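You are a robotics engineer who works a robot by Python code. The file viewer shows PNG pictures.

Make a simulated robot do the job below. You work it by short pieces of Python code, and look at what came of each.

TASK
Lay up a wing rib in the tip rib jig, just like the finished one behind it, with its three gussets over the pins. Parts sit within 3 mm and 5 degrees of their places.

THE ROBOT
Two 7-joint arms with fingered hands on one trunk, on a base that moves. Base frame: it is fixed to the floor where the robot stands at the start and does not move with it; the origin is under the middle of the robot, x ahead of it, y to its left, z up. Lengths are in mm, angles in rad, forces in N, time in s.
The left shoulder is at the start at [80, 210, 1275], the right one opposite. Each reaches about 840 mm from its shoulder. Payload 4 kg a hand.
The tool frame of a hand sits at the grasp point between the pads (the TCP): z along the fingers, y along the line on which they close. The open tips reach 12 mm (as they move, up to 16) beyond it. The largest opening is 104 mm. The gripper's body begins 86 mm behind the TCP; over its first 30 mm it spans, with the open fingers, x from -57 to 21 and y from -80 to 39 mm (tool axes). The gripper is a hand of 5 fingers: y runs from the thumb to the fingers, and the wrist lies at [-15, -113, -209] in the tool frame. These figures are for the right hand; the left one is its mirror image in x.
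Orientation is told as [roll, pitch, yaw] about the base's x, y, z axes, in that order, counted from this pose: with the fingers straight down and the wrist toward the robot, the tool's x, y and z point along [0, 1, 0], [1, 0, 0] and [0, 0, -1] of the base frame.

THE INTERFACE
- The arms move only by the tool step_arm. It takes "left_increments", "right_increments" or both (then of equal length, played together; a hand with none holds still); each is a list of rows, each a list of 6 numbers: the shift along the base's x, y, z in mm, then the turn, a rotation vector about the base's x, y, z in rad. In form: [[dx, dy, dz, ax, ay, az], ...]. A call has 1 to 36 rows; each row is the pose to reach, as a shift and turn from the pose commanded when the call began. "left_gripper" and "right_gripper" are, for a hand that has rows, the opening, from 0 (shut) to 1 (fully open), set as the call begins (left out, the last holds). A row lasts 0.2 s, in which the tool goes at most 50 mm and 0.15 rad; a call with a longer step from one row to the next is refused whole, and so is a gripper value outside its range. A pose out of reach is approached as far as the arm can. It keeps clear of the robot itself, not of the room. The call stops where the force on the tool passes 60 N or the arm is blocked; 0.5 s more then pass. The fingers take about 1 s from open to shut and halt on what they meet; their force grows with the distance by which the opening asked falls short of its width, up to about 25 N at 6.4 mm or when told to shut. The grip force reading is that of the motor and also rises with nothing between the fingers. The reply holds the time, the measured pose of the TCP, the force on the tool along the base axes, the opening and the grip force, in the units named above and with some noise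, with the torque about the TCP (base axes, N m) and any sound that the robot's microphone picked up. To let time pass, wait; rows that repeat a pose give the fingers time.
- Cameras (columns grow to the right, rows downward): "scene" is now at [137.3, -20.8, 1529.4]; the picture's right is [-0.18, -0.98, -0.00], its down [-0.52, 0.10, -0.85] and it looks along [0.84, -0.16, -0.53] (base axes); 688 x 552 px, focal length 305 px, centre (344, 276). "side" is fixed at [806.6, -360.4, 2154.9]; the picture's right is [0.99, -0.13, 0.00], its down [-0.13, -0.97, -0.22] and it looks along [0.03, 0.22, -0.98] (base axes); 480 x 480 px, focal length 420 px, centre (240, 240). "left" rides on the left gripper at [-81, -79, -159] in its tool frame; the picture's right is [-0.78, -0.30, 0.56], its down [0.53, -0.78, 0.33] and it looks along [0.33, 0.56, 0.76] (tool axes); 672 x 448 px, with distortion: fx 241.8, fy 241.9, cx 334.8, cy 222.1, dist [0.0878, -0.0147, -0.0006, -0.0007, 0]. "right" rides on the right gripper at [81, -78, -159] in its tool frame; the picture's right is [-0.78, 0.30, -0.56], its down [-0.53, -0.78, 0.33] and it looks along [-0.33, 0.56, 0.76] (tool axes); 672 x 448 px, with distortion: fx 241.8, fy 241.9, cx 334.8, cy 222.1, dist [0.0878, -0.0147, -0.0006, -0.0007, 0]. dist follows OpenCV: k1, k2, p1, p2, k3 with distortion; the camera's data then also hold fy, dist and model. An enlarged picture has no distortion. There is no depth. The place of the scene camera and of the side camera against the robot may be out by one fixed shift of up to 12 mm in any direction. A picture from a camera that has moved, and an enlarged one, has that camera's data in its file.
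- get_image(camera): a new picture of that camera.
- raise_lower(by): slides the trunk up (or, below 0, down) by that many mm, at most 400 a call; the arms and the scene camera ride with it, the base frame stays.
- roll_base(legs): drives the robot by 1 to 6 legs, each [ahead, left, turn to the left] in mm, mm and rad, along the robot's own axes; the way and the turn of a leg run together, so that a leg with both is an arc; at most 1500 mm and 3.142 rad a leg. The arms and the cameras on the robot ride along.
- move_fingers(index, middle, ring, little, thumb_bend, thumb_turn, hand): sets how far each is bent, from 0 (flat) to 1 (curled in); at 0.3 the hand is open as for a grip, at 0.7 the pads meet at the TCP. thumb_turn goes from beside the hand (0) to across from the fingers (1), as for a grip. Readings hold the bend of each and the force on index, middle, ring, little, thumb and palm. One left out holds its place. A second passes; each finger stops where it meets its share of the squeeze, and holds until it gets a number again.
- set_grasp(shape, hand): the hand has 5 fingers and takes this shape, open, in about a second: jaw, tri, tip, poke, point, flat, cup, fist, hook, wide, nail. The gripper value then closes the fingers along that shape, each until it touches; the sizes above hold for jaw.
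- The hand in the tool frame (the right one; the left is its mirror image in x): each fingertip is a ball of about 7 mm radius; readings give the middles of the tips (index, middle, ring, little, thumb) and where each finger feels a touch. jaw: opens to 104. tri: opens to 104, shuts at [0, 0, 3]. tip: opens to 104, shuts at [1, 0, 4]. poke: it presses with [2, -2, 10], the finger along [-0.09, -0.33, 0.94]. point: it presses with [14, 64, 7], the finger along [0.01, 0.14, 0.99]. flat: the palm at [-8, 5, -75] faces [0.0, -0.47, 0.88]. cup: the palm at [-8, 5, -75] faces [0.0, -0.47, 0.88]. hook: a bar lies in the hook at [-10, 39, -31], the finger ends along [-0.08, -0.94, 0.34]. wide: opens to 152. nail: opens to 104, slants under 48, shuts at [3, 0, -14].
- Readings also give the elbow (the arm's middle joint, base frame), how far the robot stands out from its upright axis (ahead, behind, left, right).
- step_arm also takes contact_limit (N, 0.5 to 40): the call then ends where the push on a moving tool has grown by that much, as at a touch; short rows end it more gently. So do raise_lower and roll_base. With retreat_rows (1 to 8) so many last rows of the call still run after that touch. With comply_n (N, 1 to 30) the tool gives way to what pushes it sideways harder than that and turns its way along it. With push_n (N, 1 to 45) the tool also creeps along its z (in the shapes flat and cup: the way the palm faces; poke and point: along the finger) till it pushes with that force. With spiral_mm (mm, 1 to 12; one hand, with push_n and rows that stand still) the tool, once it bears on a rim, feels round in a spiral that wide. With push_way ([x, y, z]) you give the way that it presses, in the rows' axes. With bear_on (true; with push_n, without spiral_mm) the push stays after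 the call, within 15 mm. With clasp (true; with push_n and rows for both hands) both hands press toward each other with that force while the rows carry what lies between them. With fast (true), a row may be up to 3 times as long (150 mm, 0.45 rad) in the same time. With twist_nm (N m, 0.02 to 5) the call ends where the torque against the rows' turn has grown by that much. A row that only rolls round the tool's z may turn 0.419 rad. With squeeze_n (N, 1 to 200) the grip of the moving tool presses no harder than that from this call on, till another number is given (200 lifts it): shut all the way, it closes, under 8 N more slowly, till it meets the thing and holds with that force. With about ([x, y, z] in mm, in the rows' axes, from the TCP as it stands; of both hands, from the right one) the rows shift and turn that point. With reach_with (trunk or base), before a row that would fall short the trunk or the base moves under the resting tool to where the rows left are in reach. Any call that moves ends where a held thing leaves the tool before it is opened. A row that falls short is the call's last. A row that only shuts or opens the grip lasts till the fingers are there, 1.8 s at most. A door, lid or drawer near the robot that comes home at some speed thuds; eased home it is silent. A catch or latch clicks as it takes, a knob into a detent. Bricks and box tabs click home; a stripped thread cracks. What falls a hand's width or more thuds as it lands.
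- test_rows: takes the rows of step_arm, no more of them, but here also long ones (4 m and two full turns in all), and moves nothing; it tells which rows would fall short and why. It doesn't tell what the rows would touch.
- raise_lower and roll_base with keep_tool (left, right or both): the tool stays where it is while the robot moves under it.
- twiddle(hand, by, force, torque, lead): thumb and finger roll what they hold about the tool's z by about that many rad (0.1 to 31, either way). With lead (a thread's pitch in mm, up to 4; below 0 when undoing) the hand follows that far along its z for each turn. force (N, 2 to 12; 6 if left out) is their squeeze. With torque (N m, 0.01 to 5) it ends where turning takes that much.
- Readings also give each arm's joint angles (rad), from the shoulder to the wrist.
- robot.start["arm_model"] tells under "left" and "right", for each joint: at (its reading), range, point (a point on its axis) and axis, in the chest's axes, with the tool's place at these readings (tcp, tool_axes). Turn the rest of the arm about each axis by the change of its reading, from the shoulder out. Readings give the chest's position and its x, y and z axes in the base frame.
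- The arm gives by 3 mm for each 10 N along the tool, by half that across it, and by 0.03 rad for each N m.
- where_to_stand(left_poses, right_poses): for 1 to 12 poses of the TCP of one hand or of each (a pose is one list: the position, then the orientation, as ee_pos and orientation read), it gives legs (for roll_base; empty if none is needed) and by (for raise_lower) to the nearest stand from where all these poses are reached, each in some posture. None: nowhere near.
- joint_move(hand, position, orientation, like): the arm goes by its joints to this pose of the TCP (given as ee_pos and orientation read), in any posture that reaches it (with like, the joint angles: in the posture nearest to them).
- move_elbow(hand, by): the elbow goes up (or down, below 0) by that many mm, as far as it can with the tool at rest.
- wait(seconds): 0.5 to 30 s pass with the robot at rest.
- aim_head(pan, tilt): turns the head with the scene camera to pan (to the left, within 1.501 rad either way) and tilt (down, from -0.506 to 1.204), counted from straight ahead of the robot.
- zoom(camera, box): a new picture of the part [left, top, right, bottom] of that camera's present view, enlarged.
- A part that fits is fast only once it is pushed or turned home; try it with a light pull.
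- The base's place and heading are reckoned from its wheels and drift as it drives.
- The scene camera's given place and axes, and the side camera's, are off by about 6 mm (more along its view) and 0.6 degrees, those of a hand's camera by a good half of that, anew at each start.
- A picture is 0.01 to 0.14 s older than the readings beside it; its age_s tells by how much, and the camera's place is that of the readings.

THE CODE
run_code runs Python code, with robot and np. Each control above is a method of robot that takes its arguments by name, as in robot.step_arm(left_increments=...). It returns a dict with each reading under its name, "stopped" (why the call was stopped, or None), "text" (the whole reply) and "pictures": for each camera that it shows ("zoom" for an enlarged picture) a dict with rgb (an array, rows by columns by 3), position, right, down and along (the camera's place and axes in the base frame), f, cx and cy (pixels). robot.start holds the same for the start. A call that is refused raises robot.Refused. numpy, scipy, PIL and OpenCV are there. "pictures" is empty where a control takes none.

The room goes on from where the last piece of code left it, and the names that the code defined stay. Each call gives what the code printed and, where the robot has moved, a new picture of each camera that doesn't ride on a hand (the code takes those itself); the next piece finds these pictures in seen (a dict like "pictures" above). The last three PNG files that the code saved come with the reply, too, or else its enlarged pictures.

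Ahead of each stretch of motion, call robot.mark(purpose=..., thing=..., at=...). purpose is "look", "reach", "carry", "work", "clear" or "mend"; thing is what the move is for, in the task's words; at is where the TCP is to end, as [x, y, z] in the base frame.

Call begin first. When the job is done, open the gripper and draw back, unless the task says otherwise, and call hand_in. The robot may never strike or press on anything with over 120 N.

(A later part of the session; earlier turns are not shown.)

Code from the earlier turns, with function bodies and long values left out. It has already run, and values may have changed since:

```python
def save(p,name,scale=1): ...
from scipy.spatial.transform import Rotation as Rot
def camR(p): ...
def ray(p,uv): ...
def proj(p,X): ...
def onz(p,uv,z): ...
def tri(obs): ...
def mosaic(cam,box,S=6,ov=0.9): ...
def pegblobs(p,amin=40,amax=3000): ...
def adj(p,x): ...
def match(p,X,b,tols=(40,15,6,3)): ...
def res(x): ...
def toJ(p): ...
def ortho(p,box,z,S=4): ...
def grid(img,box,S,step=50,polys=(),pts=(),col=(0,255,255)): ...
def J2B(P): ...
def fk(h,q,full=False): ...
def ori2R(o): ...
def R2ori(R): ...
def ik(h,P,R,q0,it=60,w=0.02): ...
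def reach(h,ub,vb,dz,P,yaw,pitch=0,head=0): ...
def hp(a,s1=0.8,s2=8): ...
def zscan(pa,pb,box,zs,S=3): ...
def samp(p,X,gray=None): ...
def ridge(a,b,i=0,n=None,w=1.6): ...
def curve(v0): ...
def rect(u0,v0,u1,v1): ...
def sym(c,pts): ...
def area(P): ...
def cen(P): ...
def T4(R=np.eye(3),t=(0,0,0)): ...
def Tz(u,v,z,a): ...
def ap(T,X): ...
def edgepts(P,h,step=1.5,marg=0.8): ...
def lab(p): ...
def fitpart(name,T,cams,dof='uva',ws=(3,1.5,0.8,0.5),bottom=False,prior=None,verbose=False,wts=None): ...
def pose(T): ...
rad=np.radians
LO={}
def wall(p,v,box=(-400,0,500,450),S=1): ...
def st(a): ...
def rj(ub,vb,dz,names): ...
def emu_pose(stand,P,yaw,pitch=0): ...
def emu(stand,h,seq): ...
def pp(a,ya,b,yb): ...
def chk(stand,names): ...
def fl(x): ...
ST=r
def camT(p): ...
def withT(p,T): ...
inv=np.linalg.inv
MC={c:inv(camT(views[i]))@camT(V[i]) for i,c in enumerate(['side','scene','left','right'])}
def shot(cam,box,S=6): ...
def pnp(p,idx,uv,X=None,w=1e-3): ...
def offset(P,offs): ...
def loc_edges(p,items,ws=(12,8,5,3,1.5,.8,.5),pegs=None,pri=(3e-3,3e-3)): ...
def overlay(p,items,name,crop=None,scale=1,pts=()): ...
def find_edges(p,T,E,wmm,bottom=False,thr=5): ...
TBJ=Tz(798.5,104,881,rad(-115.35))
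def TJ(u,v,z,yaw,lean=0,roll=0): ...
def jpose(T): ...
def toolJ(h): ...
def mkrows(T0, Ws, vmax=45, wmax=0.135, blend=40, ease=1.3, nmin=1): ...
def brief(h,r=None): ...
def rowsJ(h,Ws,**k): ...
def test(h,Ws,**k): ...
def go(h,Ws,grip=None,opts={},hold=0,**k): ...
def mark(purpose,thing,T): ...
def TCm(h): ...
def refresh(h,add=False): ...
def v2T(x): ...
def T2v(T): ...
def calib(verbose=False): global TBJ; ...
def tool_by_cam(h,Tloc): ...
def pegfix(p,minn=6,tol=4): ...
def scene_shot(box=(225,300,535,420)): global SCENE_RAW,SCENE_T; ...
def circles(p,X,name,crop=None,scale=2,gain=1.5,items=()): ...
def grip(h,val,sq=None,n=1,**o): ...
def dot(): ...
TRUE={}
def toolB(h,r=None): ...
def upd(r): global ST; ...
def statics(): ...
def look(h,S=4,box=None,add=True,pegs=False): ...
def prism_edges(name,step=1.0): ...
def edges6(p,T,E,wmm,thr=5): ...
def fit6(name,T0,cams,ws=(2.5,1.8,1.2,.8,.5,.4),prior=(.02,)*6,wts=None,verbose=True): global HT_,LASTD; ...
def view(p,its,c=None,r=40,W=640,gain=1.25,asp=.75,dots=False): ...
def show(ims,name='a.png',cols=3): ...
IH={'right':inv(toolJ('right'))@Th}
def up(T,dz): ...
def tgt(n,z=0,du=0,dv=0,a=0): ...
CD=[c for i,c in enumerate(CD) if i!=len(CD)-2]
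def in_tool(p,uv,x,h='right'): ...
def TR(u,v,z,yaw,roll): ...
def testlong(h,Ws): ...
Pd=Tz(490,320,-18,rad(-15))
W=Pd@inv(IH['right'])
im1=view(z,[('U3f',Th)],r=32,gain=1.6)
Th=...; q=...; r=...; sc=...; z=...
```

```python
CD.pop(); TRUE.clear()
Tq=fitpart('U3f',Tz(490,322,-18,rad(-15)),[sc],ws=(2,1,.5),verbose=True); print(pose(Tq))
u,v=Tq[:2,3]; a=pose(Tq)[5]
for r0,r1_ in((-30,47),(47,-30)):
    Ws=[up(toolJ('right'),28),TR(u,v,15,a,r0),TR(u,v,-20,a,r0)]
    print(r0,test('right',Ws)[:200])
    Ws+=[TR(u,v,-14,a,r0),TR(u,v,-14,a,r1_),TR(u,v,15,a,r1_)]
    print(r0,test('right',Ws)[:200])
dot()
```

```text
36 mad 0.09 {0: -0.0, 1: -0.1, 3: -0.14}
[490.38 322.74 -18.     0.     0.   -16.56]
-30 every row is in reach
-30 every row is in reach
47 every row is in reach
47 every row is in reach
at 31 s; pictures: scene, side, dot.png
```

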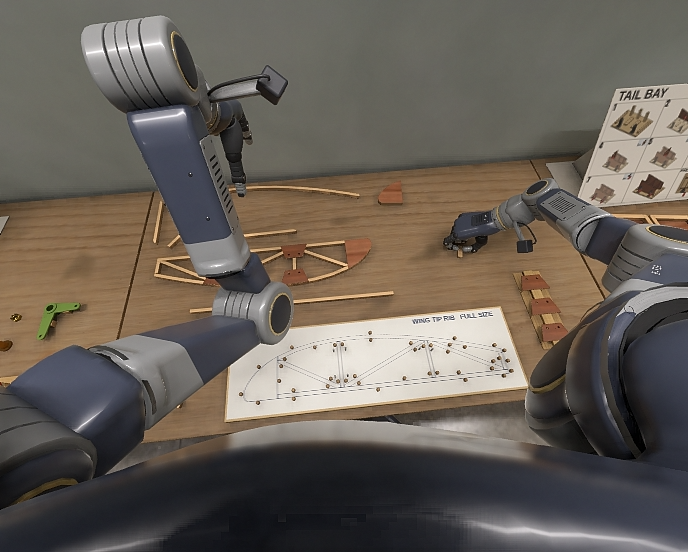

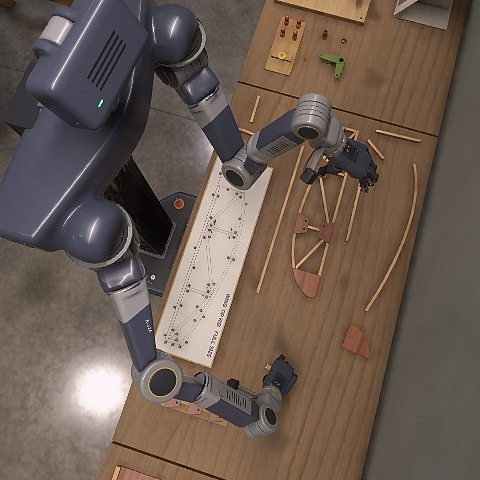

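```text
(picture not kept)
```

```python
LO['U3f']=Tq
PC=np.array([3.0,-1.0,-10.5])
def at(T,pc): return T@T4(t=-np.array(pc,float))
Wh=at(TR(u,v,8,a,-30),PC)
mark('mend','tail upright lying on its wide side',at(TR(u,v,-13,a,-30),PC))
def go(h,Ws,grip=None,opts={},hold=0,pre=0,**k):
    rows=rowsJ(h,Ws,**k).tolist(); rows=[[0.]*6]*pre+rows+[rows[-1]]*hold
    a={h+'_increments':rows,**opts}
    if grip is not None: a[h+'_gripper']=float(grip)
    r=upd(robot.step_arm(**a)); brief(h); return r
r=go('right',[up(toolJ('right'),24),Wh],grip=0.44,pre=1,blend=15)
print(r['right_fingertips'],r['right_joint angles'])
sc=scene_shot((225,200,560,420)); z=shot('right',[260,190,420,320],6); z=withT(z,toolJ('right')@TCm('right')@MC['right'])
Tq=fitpart('U3f',Tq,[sc],ws=(2,1,.5),verbose=True); print(pose(Tq))
tips=ap(toolJ('right'),ST['right_fingertips'])[[0,4]]
circles(z,tips,'a.png',items=[('U3f',Tq)],gain=1.6); circles(sc,tips,'b.png',items=[('U3f',Tq)])
```

```text
right t=35.5 stop: None J [487.86 323.8   -3.82   0.09  30.02 -16.61] F [ 0.39 -0.37 -0.4 ] open 44.4 gf 0.1 ff [0.0, 0.0, 0.1, 0.1, 0.1, 0.0] chestz 1355.1
[[1.4, 30.2, -14.1], [-8.8, -3.4, -47.0], [-25.1, -6.9, -55.6], [-36.6, -8.2, -60.7], [1.1, -30.6, -14.3]] [1.368, 1.133, -2.173, 1.194, 2.393, -0.19, -0.483]
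scene pegs 42 err 0.05 moved [-0.01  0.14 -0.03 -0.    0.    0.  ]
   57 mad 0.07 {0: 0.15, 1: 0.07, 2: 0.08, 3: 0.05}
[490.04 323.1  -18.     0.     0.   -16.29]
at 36 s; pictures: scene, side, a.png, b.png
```

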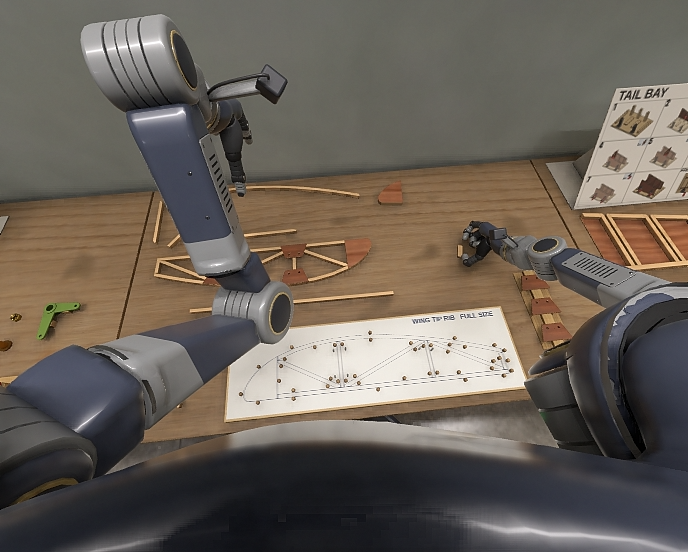

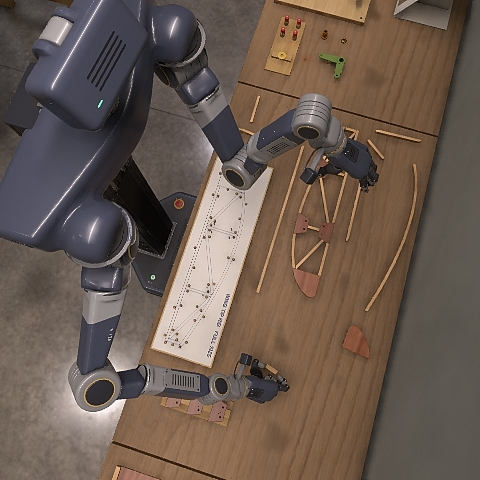

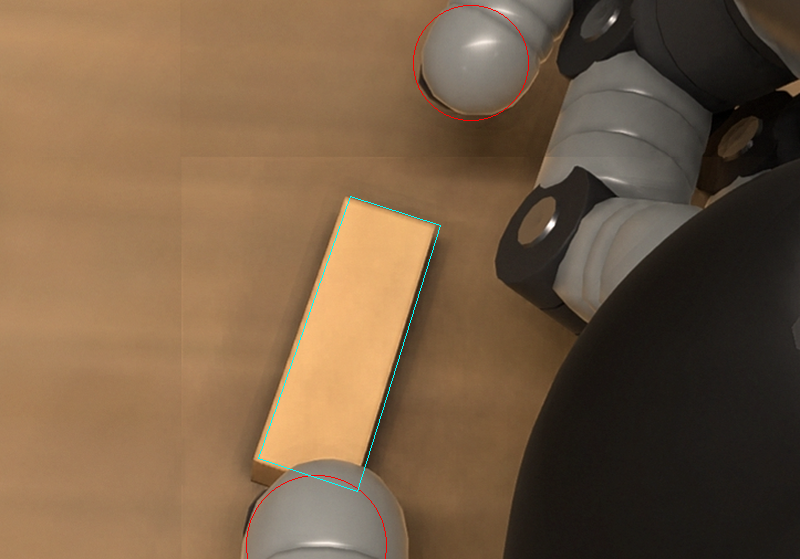

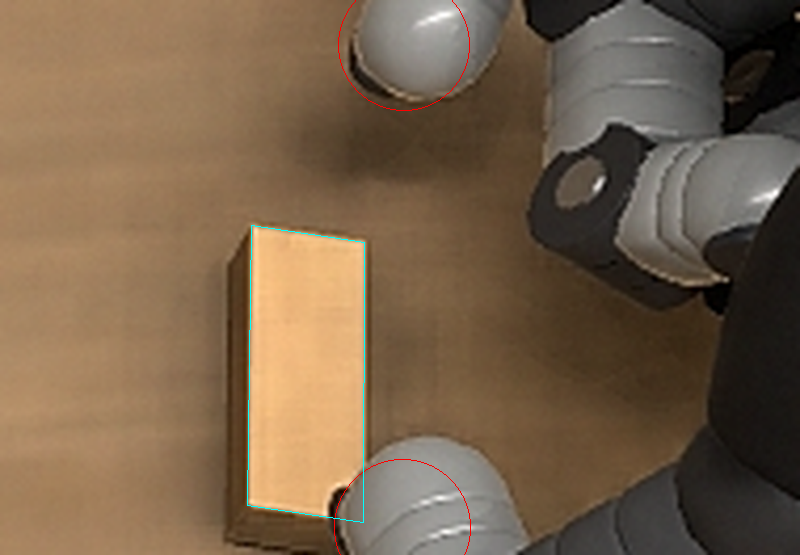

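```python
LO['U3f']=Tq; u,v=Tq[:2,3]; a=pose(Tq)[5]
PC=np.array([1.0,-0.5,-10.5])
def loc_by_part(p,name,T):
    # shift the camera so that a known resting part fits: returns corrected camera
    Tf=fitpart(name,T,[p],dof='uva',ws=(2.5,1.5,.8,.5)); D=T@inv(Tf); return withT(p,D@camT(p))
z=loc_by_part(z,'U3f',Tq); TRUE['right']=tool_by_cam('right',camT(z)); print(jpose(TRUE['right']))
r=go('right',[at(TR(u,v,-11.5,a,-30),PC)],vmax=15)
z=shot('right',[260,190,420,320],6); z=withT(z,toolJ('right')@TCm('right')@MC['right']); z=loc_by_part(z,'U3f',Tq); TRUE['right']=tool_by_cam('right',camT(z)); print(ap(TRUE['right'],PC),u,v)
e=np.array([u,v,0])-ap(TRUE['right'],PC); e[2]=-1
r=go('right',[T4(t=e)@toolJ('right')],opts={'push_n':2.5,'push_way':[0,0,-1]},hold=3)
print(ap(toolJ('right'),PC),r['right_fingertips'])
sc=scene_shot((225,200,560,420)); z=shot('right',[260,190,420,320],6); z=withT(z,toolJ('right')@TCm('right')@MC['right']); z=loc_by_part(z,'U3f',Tq)
show([view(z,[('U3f',Tq)],r=40,gain=1.6),view(sc,[('U3f',Tq)],r=40)])
```

```text
[488.51 323.9   -3.82   0.09  30.02 -16.82]
right t=36.6 stop: None J [486.08 324.29 -20.46   0.01  30.04 -16.09] F [-0.51 -0.57 -0.2 ] open 44.4 gf 0.0 ff [0.0, 0.0, 0.0, 0.0, 0.0, 0.0] chestz 1355.2
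[490.31 322.93 -10.87] 490.04167109510087 323.099237533666
right t=37.7 stop: None J [486.03 324.19 -24.34   0.06  30.01 -16.06] F [-0.62  0.15  1.4 ] open 44.4 gf 0.0 ff [0.1, 0.0, 0.1, 0.1, 2.0, 0.0] chestz 1355.2
[490.1  322.49 -14.75] [[1.4, 30.2, -14.1], [-8.8, -3.4, -47.0], [-25.1, -6.9, -55.6], [-36.6, -8.2, -60.7], [1.1, -30.6, -14.3]]
scene pegs 42 err 0.05 moved [ 0.06 -0.12  0.07 -0.01 -0.   -0.  ]
at 38 s; pictures: scene, side, a.png
```

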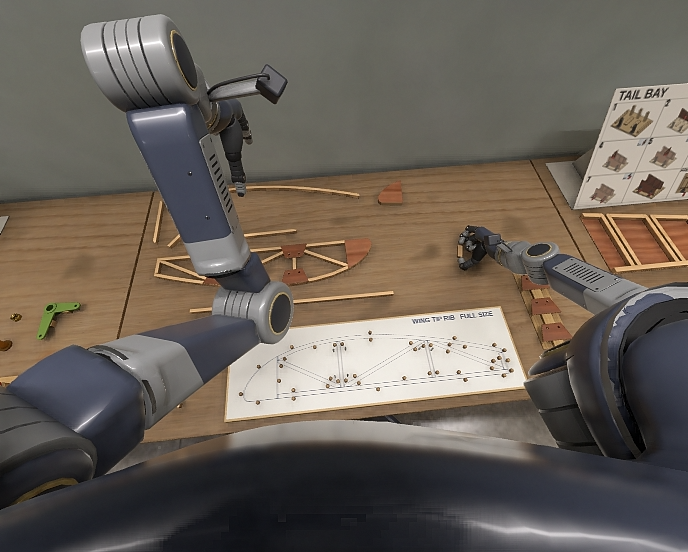

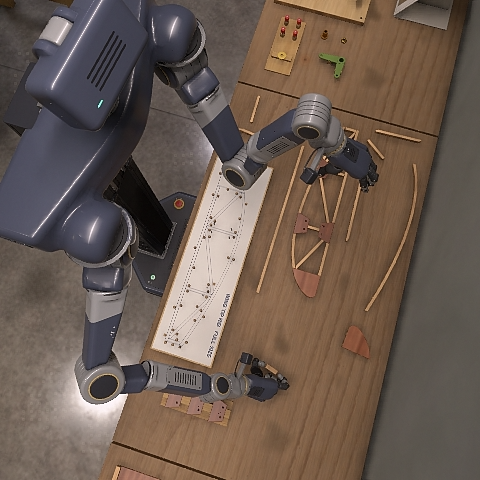

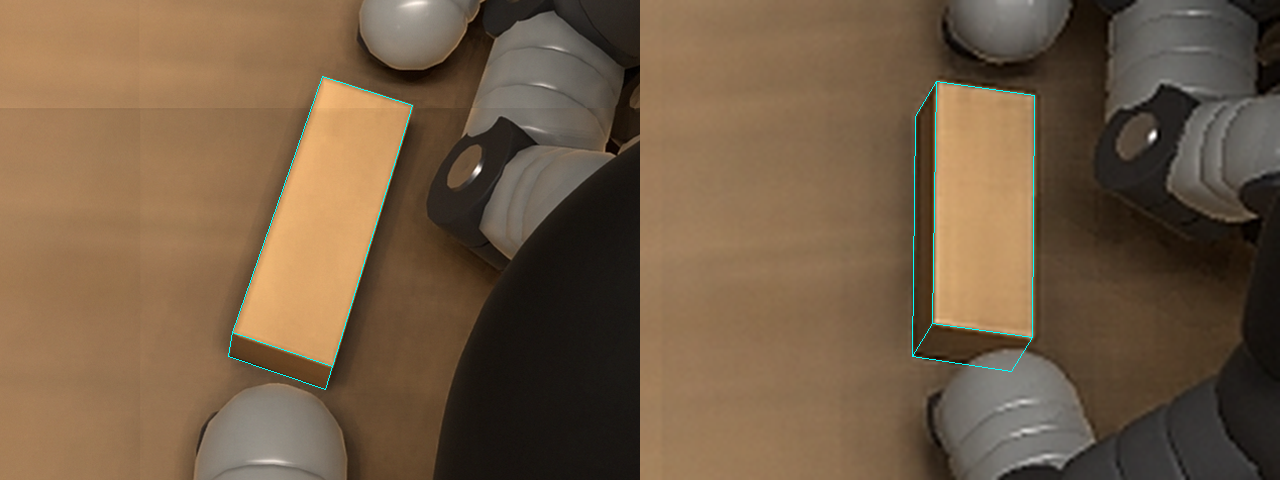

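```python
r=grip('right',0,sq=5,push_n=2.5,push_way=[0,0,-1])
z=shot('right',[260,190,420,320],6); z=withT(z,toolJ('right')@TCm('right')@MC['right']); im1=view(z,[('U3f',Tq)],r=40,gain=1.6)
IH['right']=inv(toolJ('right'))@Tq
if r['right_opening']>28:
    r=go('right',[up(toolJ('right'),9)],vmax=6,ease=.5)
    sc=scene_shot((225,200,560,420)); z=shot('right',[260,190,420,320],6); z=withT(z,toolJ('right')@TCm('right')@MC['right'])
    Th=fit6('U3f',toolJ('right')@IH['right'],[z,sc])
    show([im1,view(z,[('U3f',Th)],r=40,gain=1.6),view(sc,[('U3f',Th)],r=40)])
else: show([im1])
```

```text
right t=39.4 stop: None J [486.27 324.87 -25.19  -0.05  30.02 -16.15] F [-0.47 -1.11  3.5 ] open 30.8 gf 5.3 ff [5.9, 0.0, 0.0, 0.1, 5.9, 0.1] chestz 1355.2
  tips [[2.5, 21.9, -13.8], [-8.8, -2.8, -53.6], [-24.5, -6.4, -60.1], [-36.4, -7.1, -66.4], [2.6, -25.6, -15.1]]
right t=40.4 stop: None J [486.47 324.48 -18.38   0.08  29.97 -16.1 ] F [-0.21  0.45  0.8 ] open 31.3 gf 2.9 ff [3.8, 0.0, 0.0, 0.0, 3.7, 0.1] chestz 1355.1
scene pegs 42 err 0.05 moved [-0.05 -0.2   0.03 -0.01  0.   -0.  ]
 fit U3f [490.58 323.09 -11.66  -0.01  -0.25 -15.17] sd [0.14 0.28 0.34 1.31 2.07 0.35] | right [38  0  4] mad 0.04 ; scene [34  0  4] mad 0.05
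at 40 s; pictures: scene, side, a.png
```

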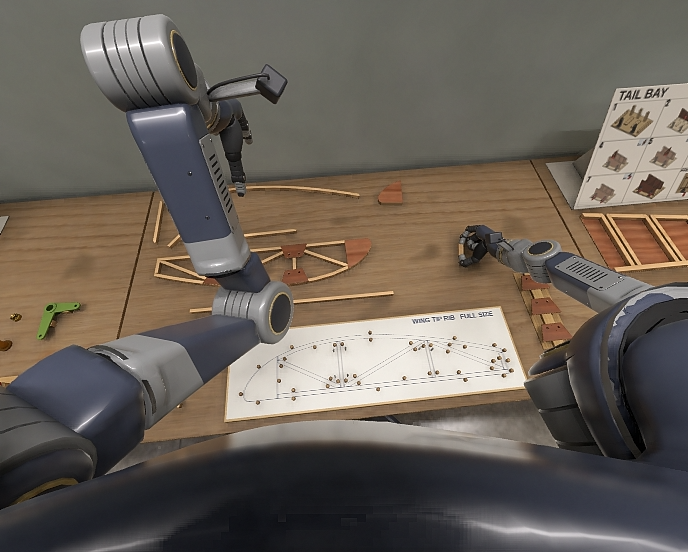

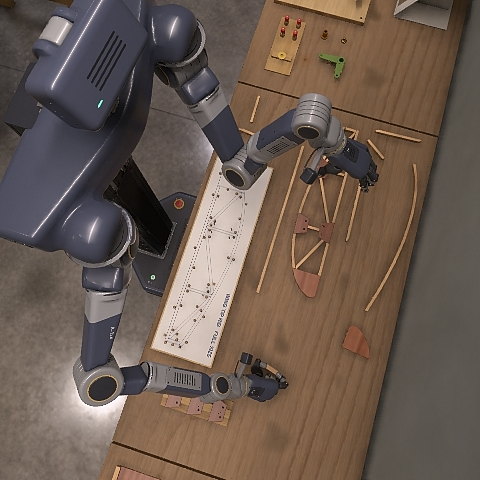

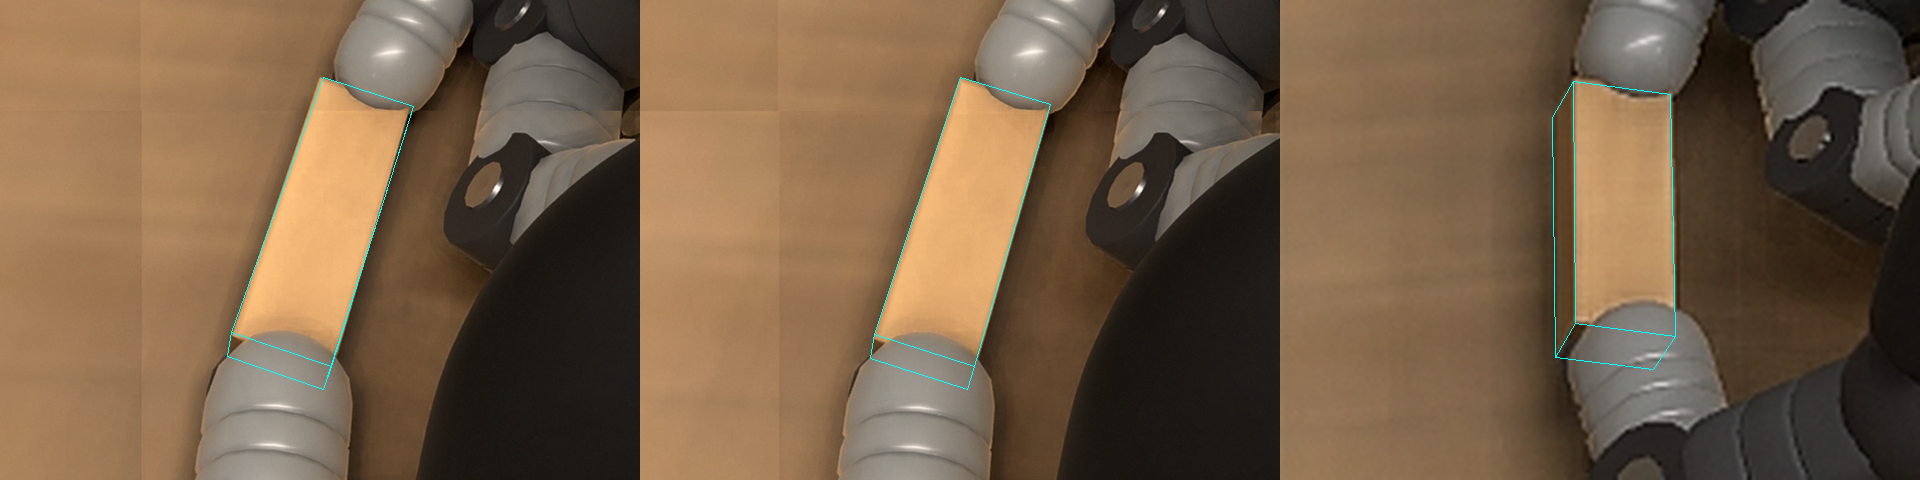

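```python
IH['right']=inv(toolJ('right'))@Th; del LO['U3f']
C=Th@T4(t=(0,0,4))
def rolled(ang,dz=0): return up(C@T4(Rot.from_euler('y',rad(-ang)).as_matrix())@inv(C)@toolJ('right'),dz)
Ws=[rolled(20),rolled(40),rolled(60),rolled(78,-2)]
print(jpose(Ws[-1]),ap(Ws[-1]@TCm('right'),[0,0,0]))
t=test('right',Ws,wmax=.12); print(t)
if t.startswith('every'):
    mark('mend','tail upright, rolled onto its narrow side',Ws[-1])
    r=go('right',Ws,wmax=.12); print(r['right_joint angles'],r['right_elbow'],r['right_fingertips'])
    sc=scene_shot((225,200,560,420)); z=shot('right',[260,190,420,320],6); z=withT(z,toolJ('right')@TCm('right')@MC['right']); sd=shot('side',[240,330,320,410])
    Th=fit6('U3f',toolJ('right')@IH['right'],[z,sd,sc])
    show([view(c,[('U3f',Th)],r=40,gain=1.5) for c in(z,sc,sd)])
```

```text
[499.89 320.84 -16.1    1.42 -48.02 -16.36] [313.01 290.86  28.02]
every row is in reach
right t=46.4 stop: None J [500.11 320.56 -15.86   1.13 -48.26 -16.18] F [ 0.32  0.26 -0.6 ] open 31.3 gf 3.0 ff [3.6, 0.1, 0.0, 0.1, 3.4, 0.0] chestz 1354.3
[0.768, 0.351, -1.121, 1.152, -0.745, -1.203, 0.578] [587.4, -250.7, 1069.9] [[2.5, 21.9, -13.8], [-8.8, -2.8, -53.6], [-25.5, -6.1, -60.9], [-37.4, -8.0, -66.5], [2.6, -25.6, -15.1]]
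scene pegs 33 err 0.04 moved [ 0.24  0.51 -0.03  0.04 -0.02  0.01]
 fit U3f [497.93 323.27 -12.58  -6.33 -67.56 -15.04] sd [0.3  0.22 0.3  0.93 2.77 0.74] | right [30  0  9] mad 0.08 ; side [4 2 0] mad 0.17 ; scene [7 2 6] mad 0.20
at 46 s; pictures: scene, side, a.png
```

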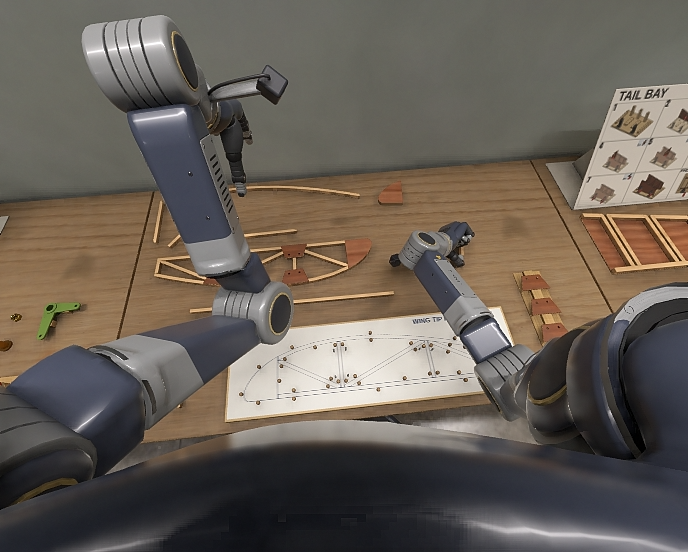

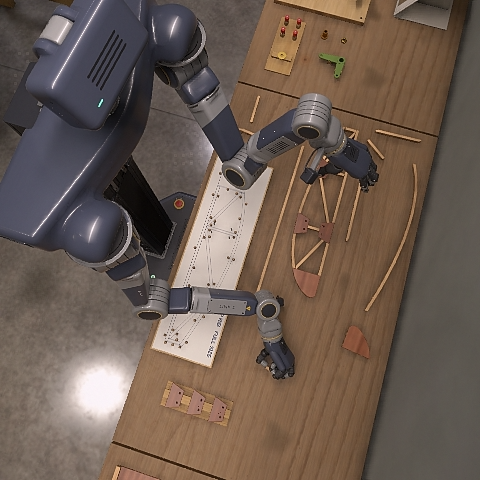

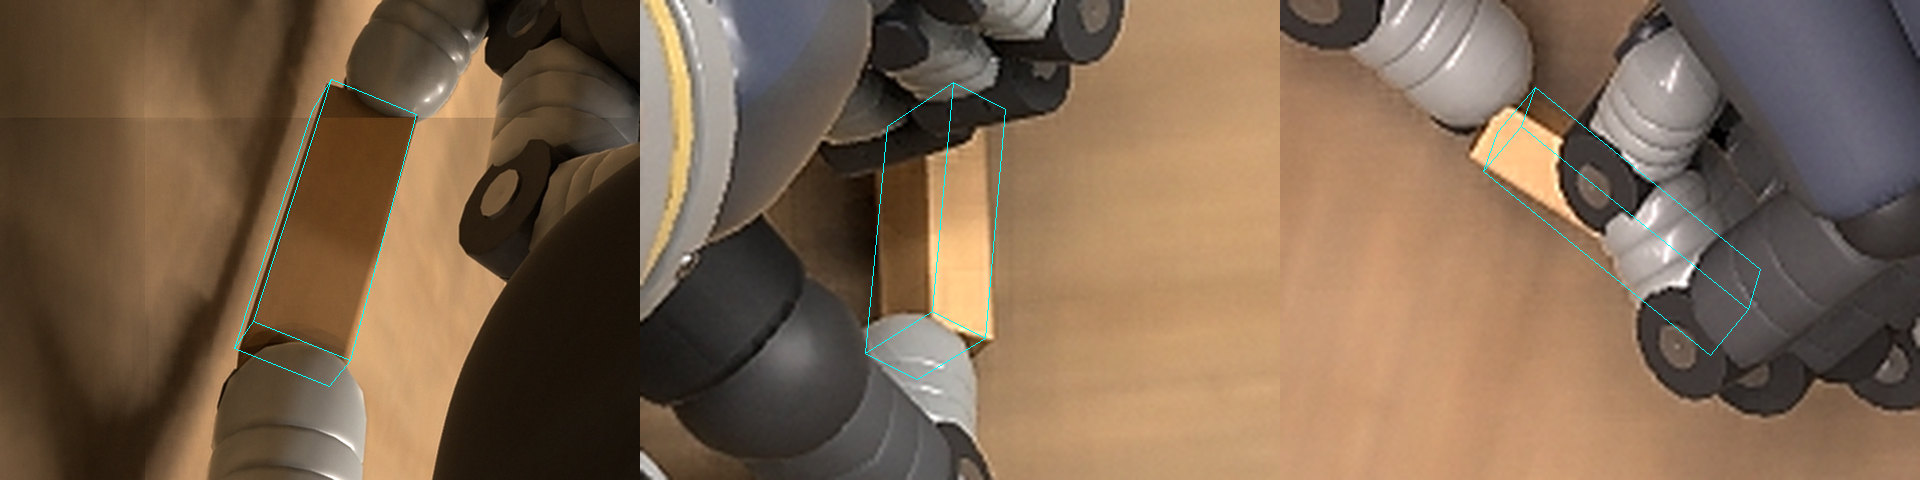

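```python
r=go('right',[up(toolJ('right'),-2.5)],opts={'contact_limit':1.0})
r=grip('right',0.44)
u,v=492,323
for yaw,yp in((-105,-90),(75,90)):
    Ws=[up(toolJ('right'),25),TJ(u,v,30,yaw),TJ(u,v,-8,yaw),TJ(u,v,40,yaw),TJ(500,14,45,yp),TJ(500,14,10,yp)]
    print(yaw,testlong('right',Ws)[:220]); print('   ',test('right',Ws[:3])[:200])
sc=scene_shot((225,200,560,420)); z=shot('right',[260,190,420,320],6); z=withT(z,toolJ('right')@TCm('right')@MC['right']); sd=shot('side',[240,330,320,410])
Th=fitpart('U3',Tz(494,322,-18,rad(-15)),[sc,sd],ws=(4,3,2,1,.5),verbose=True); print(pose(Th))
show([view(c,[('U3',Th)],r=40,gain=1.5) for c in(z,sc,sd)])
```

```text
right t=47.0 stop: None J [499.61 320.91 -17.29   1.02 -48.31 -16.15] F [-0.44  0.23  0.  ] open 31.3 gf 2.7 ff [3.6, 0.0, 0.2, 0.0, 3.6, 0.0] chestz 1354.3
right t=48.5 stop: None J [499.54 321.08 -17.08   1.18 -48.26 -16.2 ] F [-0.29 -1.02 -0.6 ] open 45.7 gf 0.1 ff [0.0, 0.1, 0.0, 0.1, 0.0, 0.1] chestz 1354.3
  tips [[0.4, 30.1, -13.2], [-8.7, -4.6, -47.7], [-24.1, -5.7, -56.0], [-36.3, -8.4, -62.6], [0.6, -30.6, -15.3]]
-105 every row is in reach
    every row is in reach
75 every row is in reach
    every row is in reach
scene pegs 33 err 0.05 moved [ 0.05  0.12 -0.08  0.01 -0.    0.  ]
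   39 mad 0.07 {0: -0.32, 1: 0.01, 3: -0.07}
   21 mad 0.42 {0: 0.05, 1: -0.51, 3: 0.39}
[490.74 322.23 -18.     0.     0.   -14.61]
at 48 s; pictures: scene, side, a.png
```

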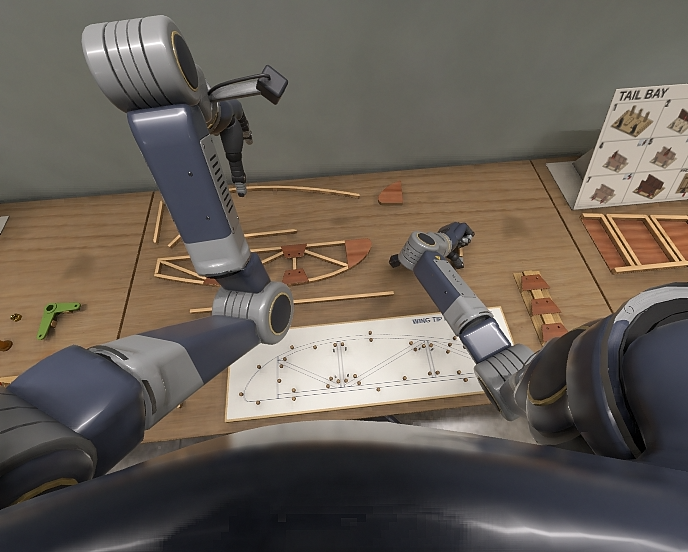

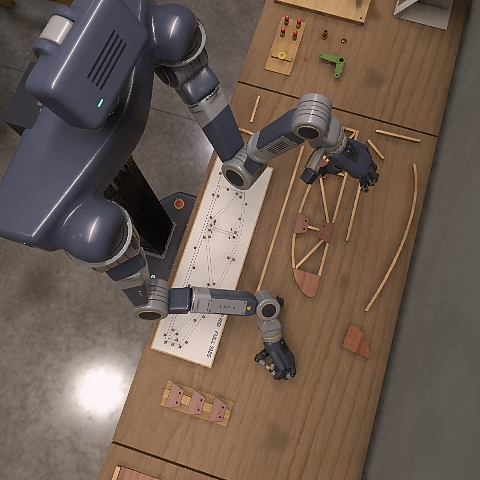

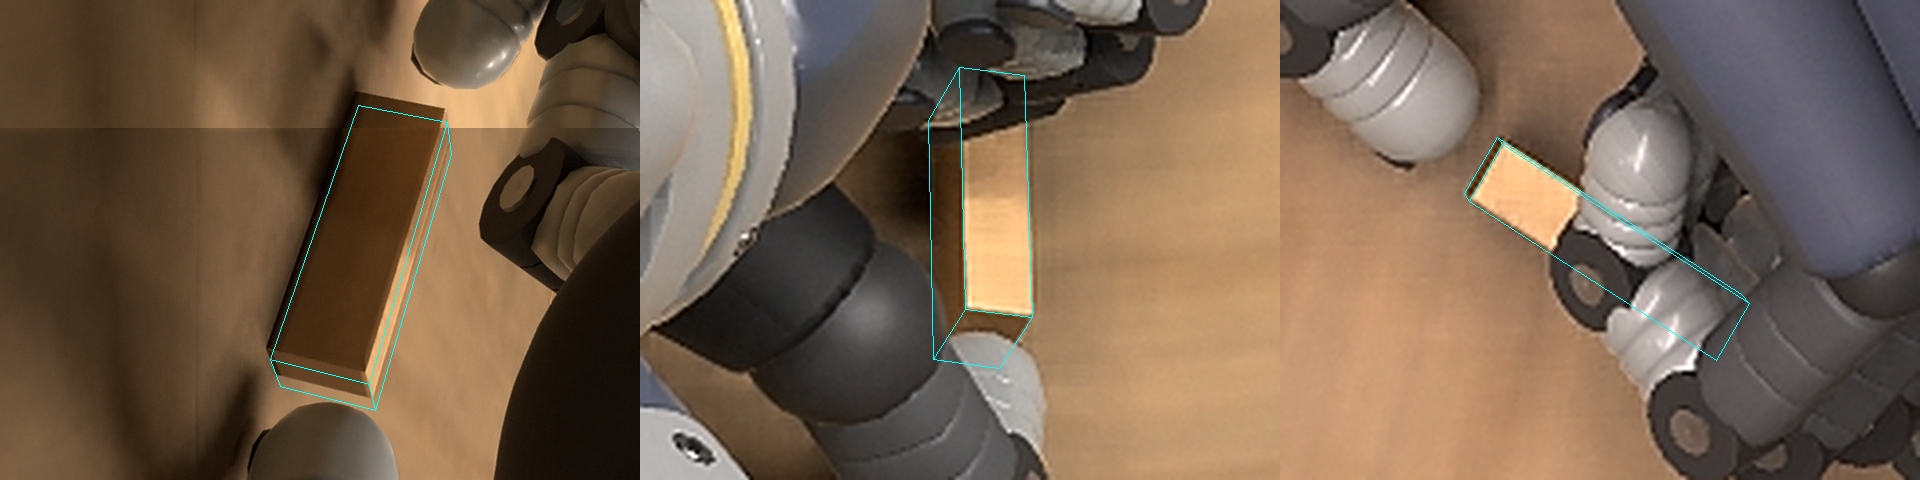

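```python
LO['U3']=Th
gU3=ap(LO['U3'],[0,-9.5,0]); yaw=pose(Th)[5]-90
PT=np.array([1.0,-1.5,3.6])
mark('reach','tail upright',at(TJ(*gU3[:2],-11,yaw),PT))
r=go('right',[up(toolJ('right'),28),at(TJ(*gU3[:2],18,yaw),PT)],blend=15)
r=upd(robot.set_grasp(shape='tip',hand='right'))
print(r['right_joint angles'],r['right_elbow'])
sc=scene_shot((225,200,560,420)); sd=shot('side',[240,330,320,410])
z=shot('right',[230,190,420,340],6); z=withT(z,toolJ('right')@TCm('right')@MC['right'])
Tq=fitpart('U3',Th,[sc,sd],ws=(1,.5),verbose=True); print(pose(Tq))
z=loc_by_part(z,'U3',Th); print(jpose(tool_by_cam('right',camT(z))),jpose(toolJ('right')))
show([view(c,[('U3',Th)],r=40,gain=1.3) for c in(z,sc,sd)])
```

```text
right t=51.8 stop: None J [ 489.12  312.07   19.84    0.15    0.3  -104.57] F [ 0.56 -0.95 -0.5 ] open 45.7 gf 0.0 ff [0.0, 0.0, 0.1, 0.0, 0.1, 0.0] chestz 1354.3
[0.433, 0.522, -0.529, 1.129, -0.379, -1.756, 1.799] [648.4, -263.8, 1088.8]
scene pegs 33 err 0.04 moved [ 0.03  0.15 -0.04  0.02 -0.    0.  ]
  none
  none
[490.74 322.23 -18.     0.     0.   -14.61]
[ 490.4   310.42   20.04    0.18    0.26 -104.44] [ 489.34  312.18   20.04    0.18    0.26 -104.45]
at 53 s; pictures: scene, side, a.png
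```

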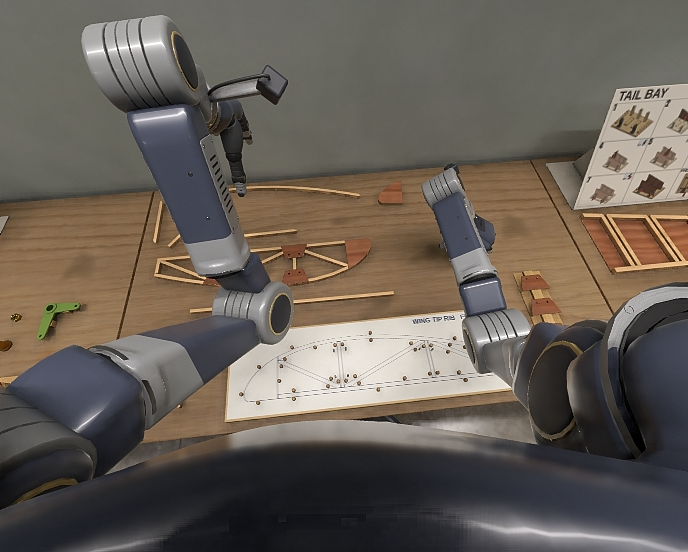

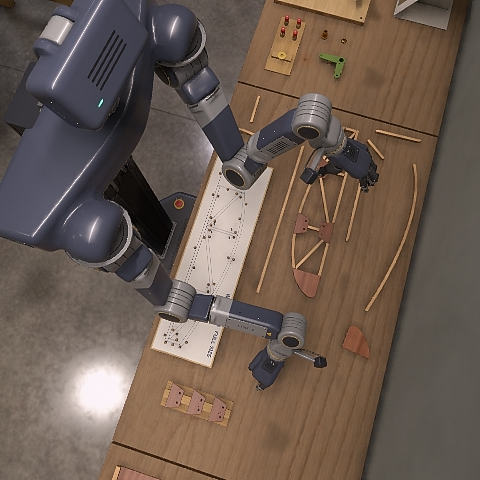

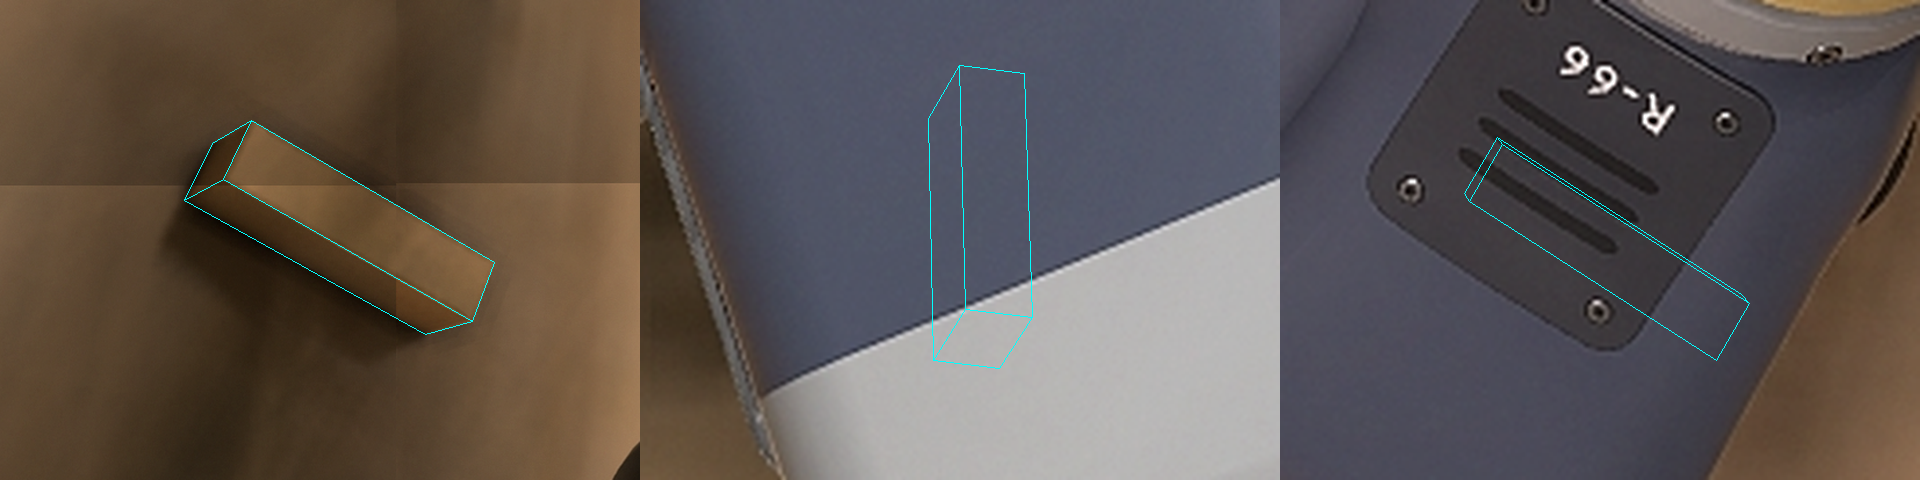

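```python
TRUE['right']=tool_by_cam('right',camT(z))
Wg=at(TJ(*gU3[:2],-9.3,yaw),PT)
r=go('right',[Wg],grip=0.19,vmax=7)
def near(h,name,T,box=None):
    z=shot(h,box or ([250,200,420,320] if h=='right' else [252,200,422,320]),6); z=withT(z,toolJ(h)@TCm(h)@MC[h]); z=loc_by_part(z,name,T); TRUE[h]=tool_by_cam(h,camT(z)); print(' by part',jpose(TRUE[h])); return z
z=near('right','U3',Th); e=Wg[:3,3]-TRUE['right'][:3,3]; print(e); e[2]=-1
r=go('right',[T4(t=e*[.6,.6,1])@toolJ('right')],opts={'push_n':1.5},hold=3); print(r['right_fingertips'])
z=near('right','U3',Th)
circles(z,ap(toolJ('right'),ST['right_fingertips'])[[0,4]],'a.png',items=[('U3',Th)],gain=1.8)
```

```text
right t=54.4 stop: None J [ 488.52  314.87   -5.92   -0.19   -0.03 -104.62] F [-0.07  0.85  0.2 ] open 23.7 gf 0.0 ff [0.0, 0.1, 0.1, 0.0, 0.1, 0.0] chestz 1354.3
 by part [ 489.34  312.48   -5.92   -0.19   -0.03 -104.85]
[ 0.2  -0.79  0.22]
right t=55.4 stop: None J [ 488.11  313.39   -7.85   -0.11    0.04 -104.66] F [1.04 0.38 1.4 ] open 20.2 gf 0.1 ff [1.6, 0.1, 0.1, 0.0, 0.0, 0.0] chestz 1354.4
[[0.1, 17.0, 3.8], [-8.0, -3.4, -48.0], [-24.7, -7.4, -54.7], [-36.3, -8.4, -62.6], [0.0, -18.5, 3.0]]
 by part [ 489.87  312.06   -7.85   -0.11    0.04 -104.86]
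at 55 s; pictures: scene, side, a.png
```

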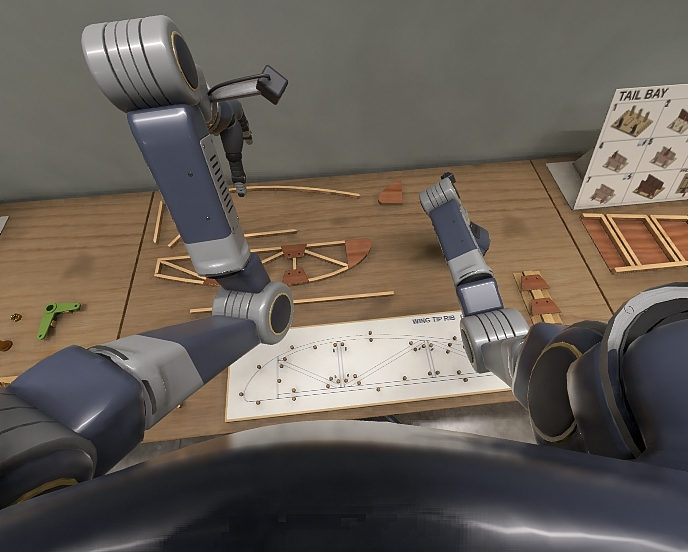

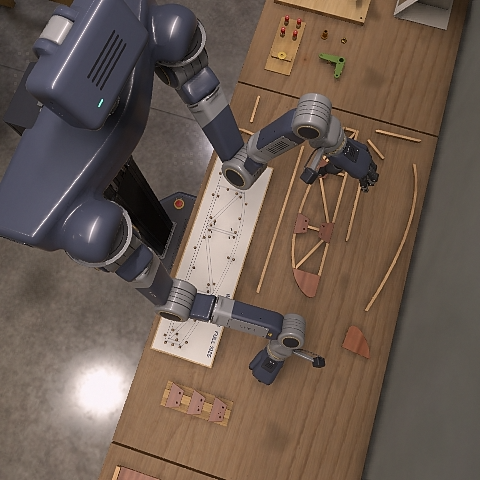

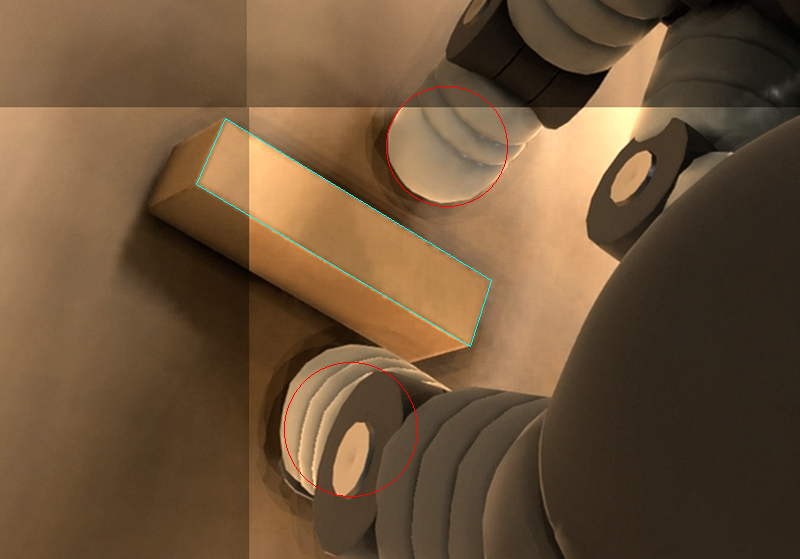

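```python
r=grip('right',0,sq=4.5)
def handshot(h,box=None):
    z=shot(h,box or ([250,200,420,320] if h=='right' else [252,200,422,320]),6); return withT(z,toolJ(h)@TCm(h)@MC[h])
z=handshot('right'); T1=fit6('U3',Th,[z],prior=(.05,.05,.5,.1,.05,.02)); I1=inv(toolJ('right'))@T1; print(pose(I1)); im1=view(z,[('U3',T1)],r=32,gain=1.6)
mark('carry','tail upright',tgt('U3')@inv(I1))
r=go('right',[up(toolJ('right'),16)],vmax=8,ease=.5)
z=handshot('right'); T2=fit6('U3',toolJ('right')@I1,[z],prior=(.1,.1,.3,.03,.03,.02)); I2=inv(toolJ('right'))@T2; print(pose(I2))
show([im1,view(z,[('U3',T2)],r=32,gain=1.6)])
```

```text
right t=56.9 stop: None J [ 488.98  313.22   -7.98    0.01    0.05 -104.78] F [ 1.11 -0.47  3.6 ] open 4.2 gf 4.5 ff [7.4, 0.1, 0.1, 0.1, 3.9, 0.1] chestz 1354.4
  tips [[1.0, 7.5, 3.7], [-8.0, -2.7, -52.3], [-25.3, -7.3, -59.4], [-36.5, -8.1, -66.2], [0.0, -10.1, 2.2]]
 fit U3 [490.72 322.55 -18.08  -0.08   1.38 -12.28] sd [0.47 0.41 0.74 1.3  2.19 0.69] | right [28  0 16] mad 0.05
[  9.46  -0.69  10.11 179.87  -1.39  87.5 ]
right t=57.9 stop: None J [ 488.65  313.07    5.38   -0.19    0.09 -104.72] F [ 0.52 -0.86  1.1 ] open 4.2 gf 4.2 ff [4.2, 0.0, 0.1, 0.1, 4.2, 0.1] chestz 1354.3
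 fit U3 [489.64 323.43  -4.63   3.35   5.71 -11.65] sd [0.57 0.35 1.01 1.36 2.98 0.99] | right [ 4 10 16] mad 0.02
[  10.26   -1.64   10.02 -176.75   -5.51   86.94]
at 58 s; pictures: scene, side, a.png
```

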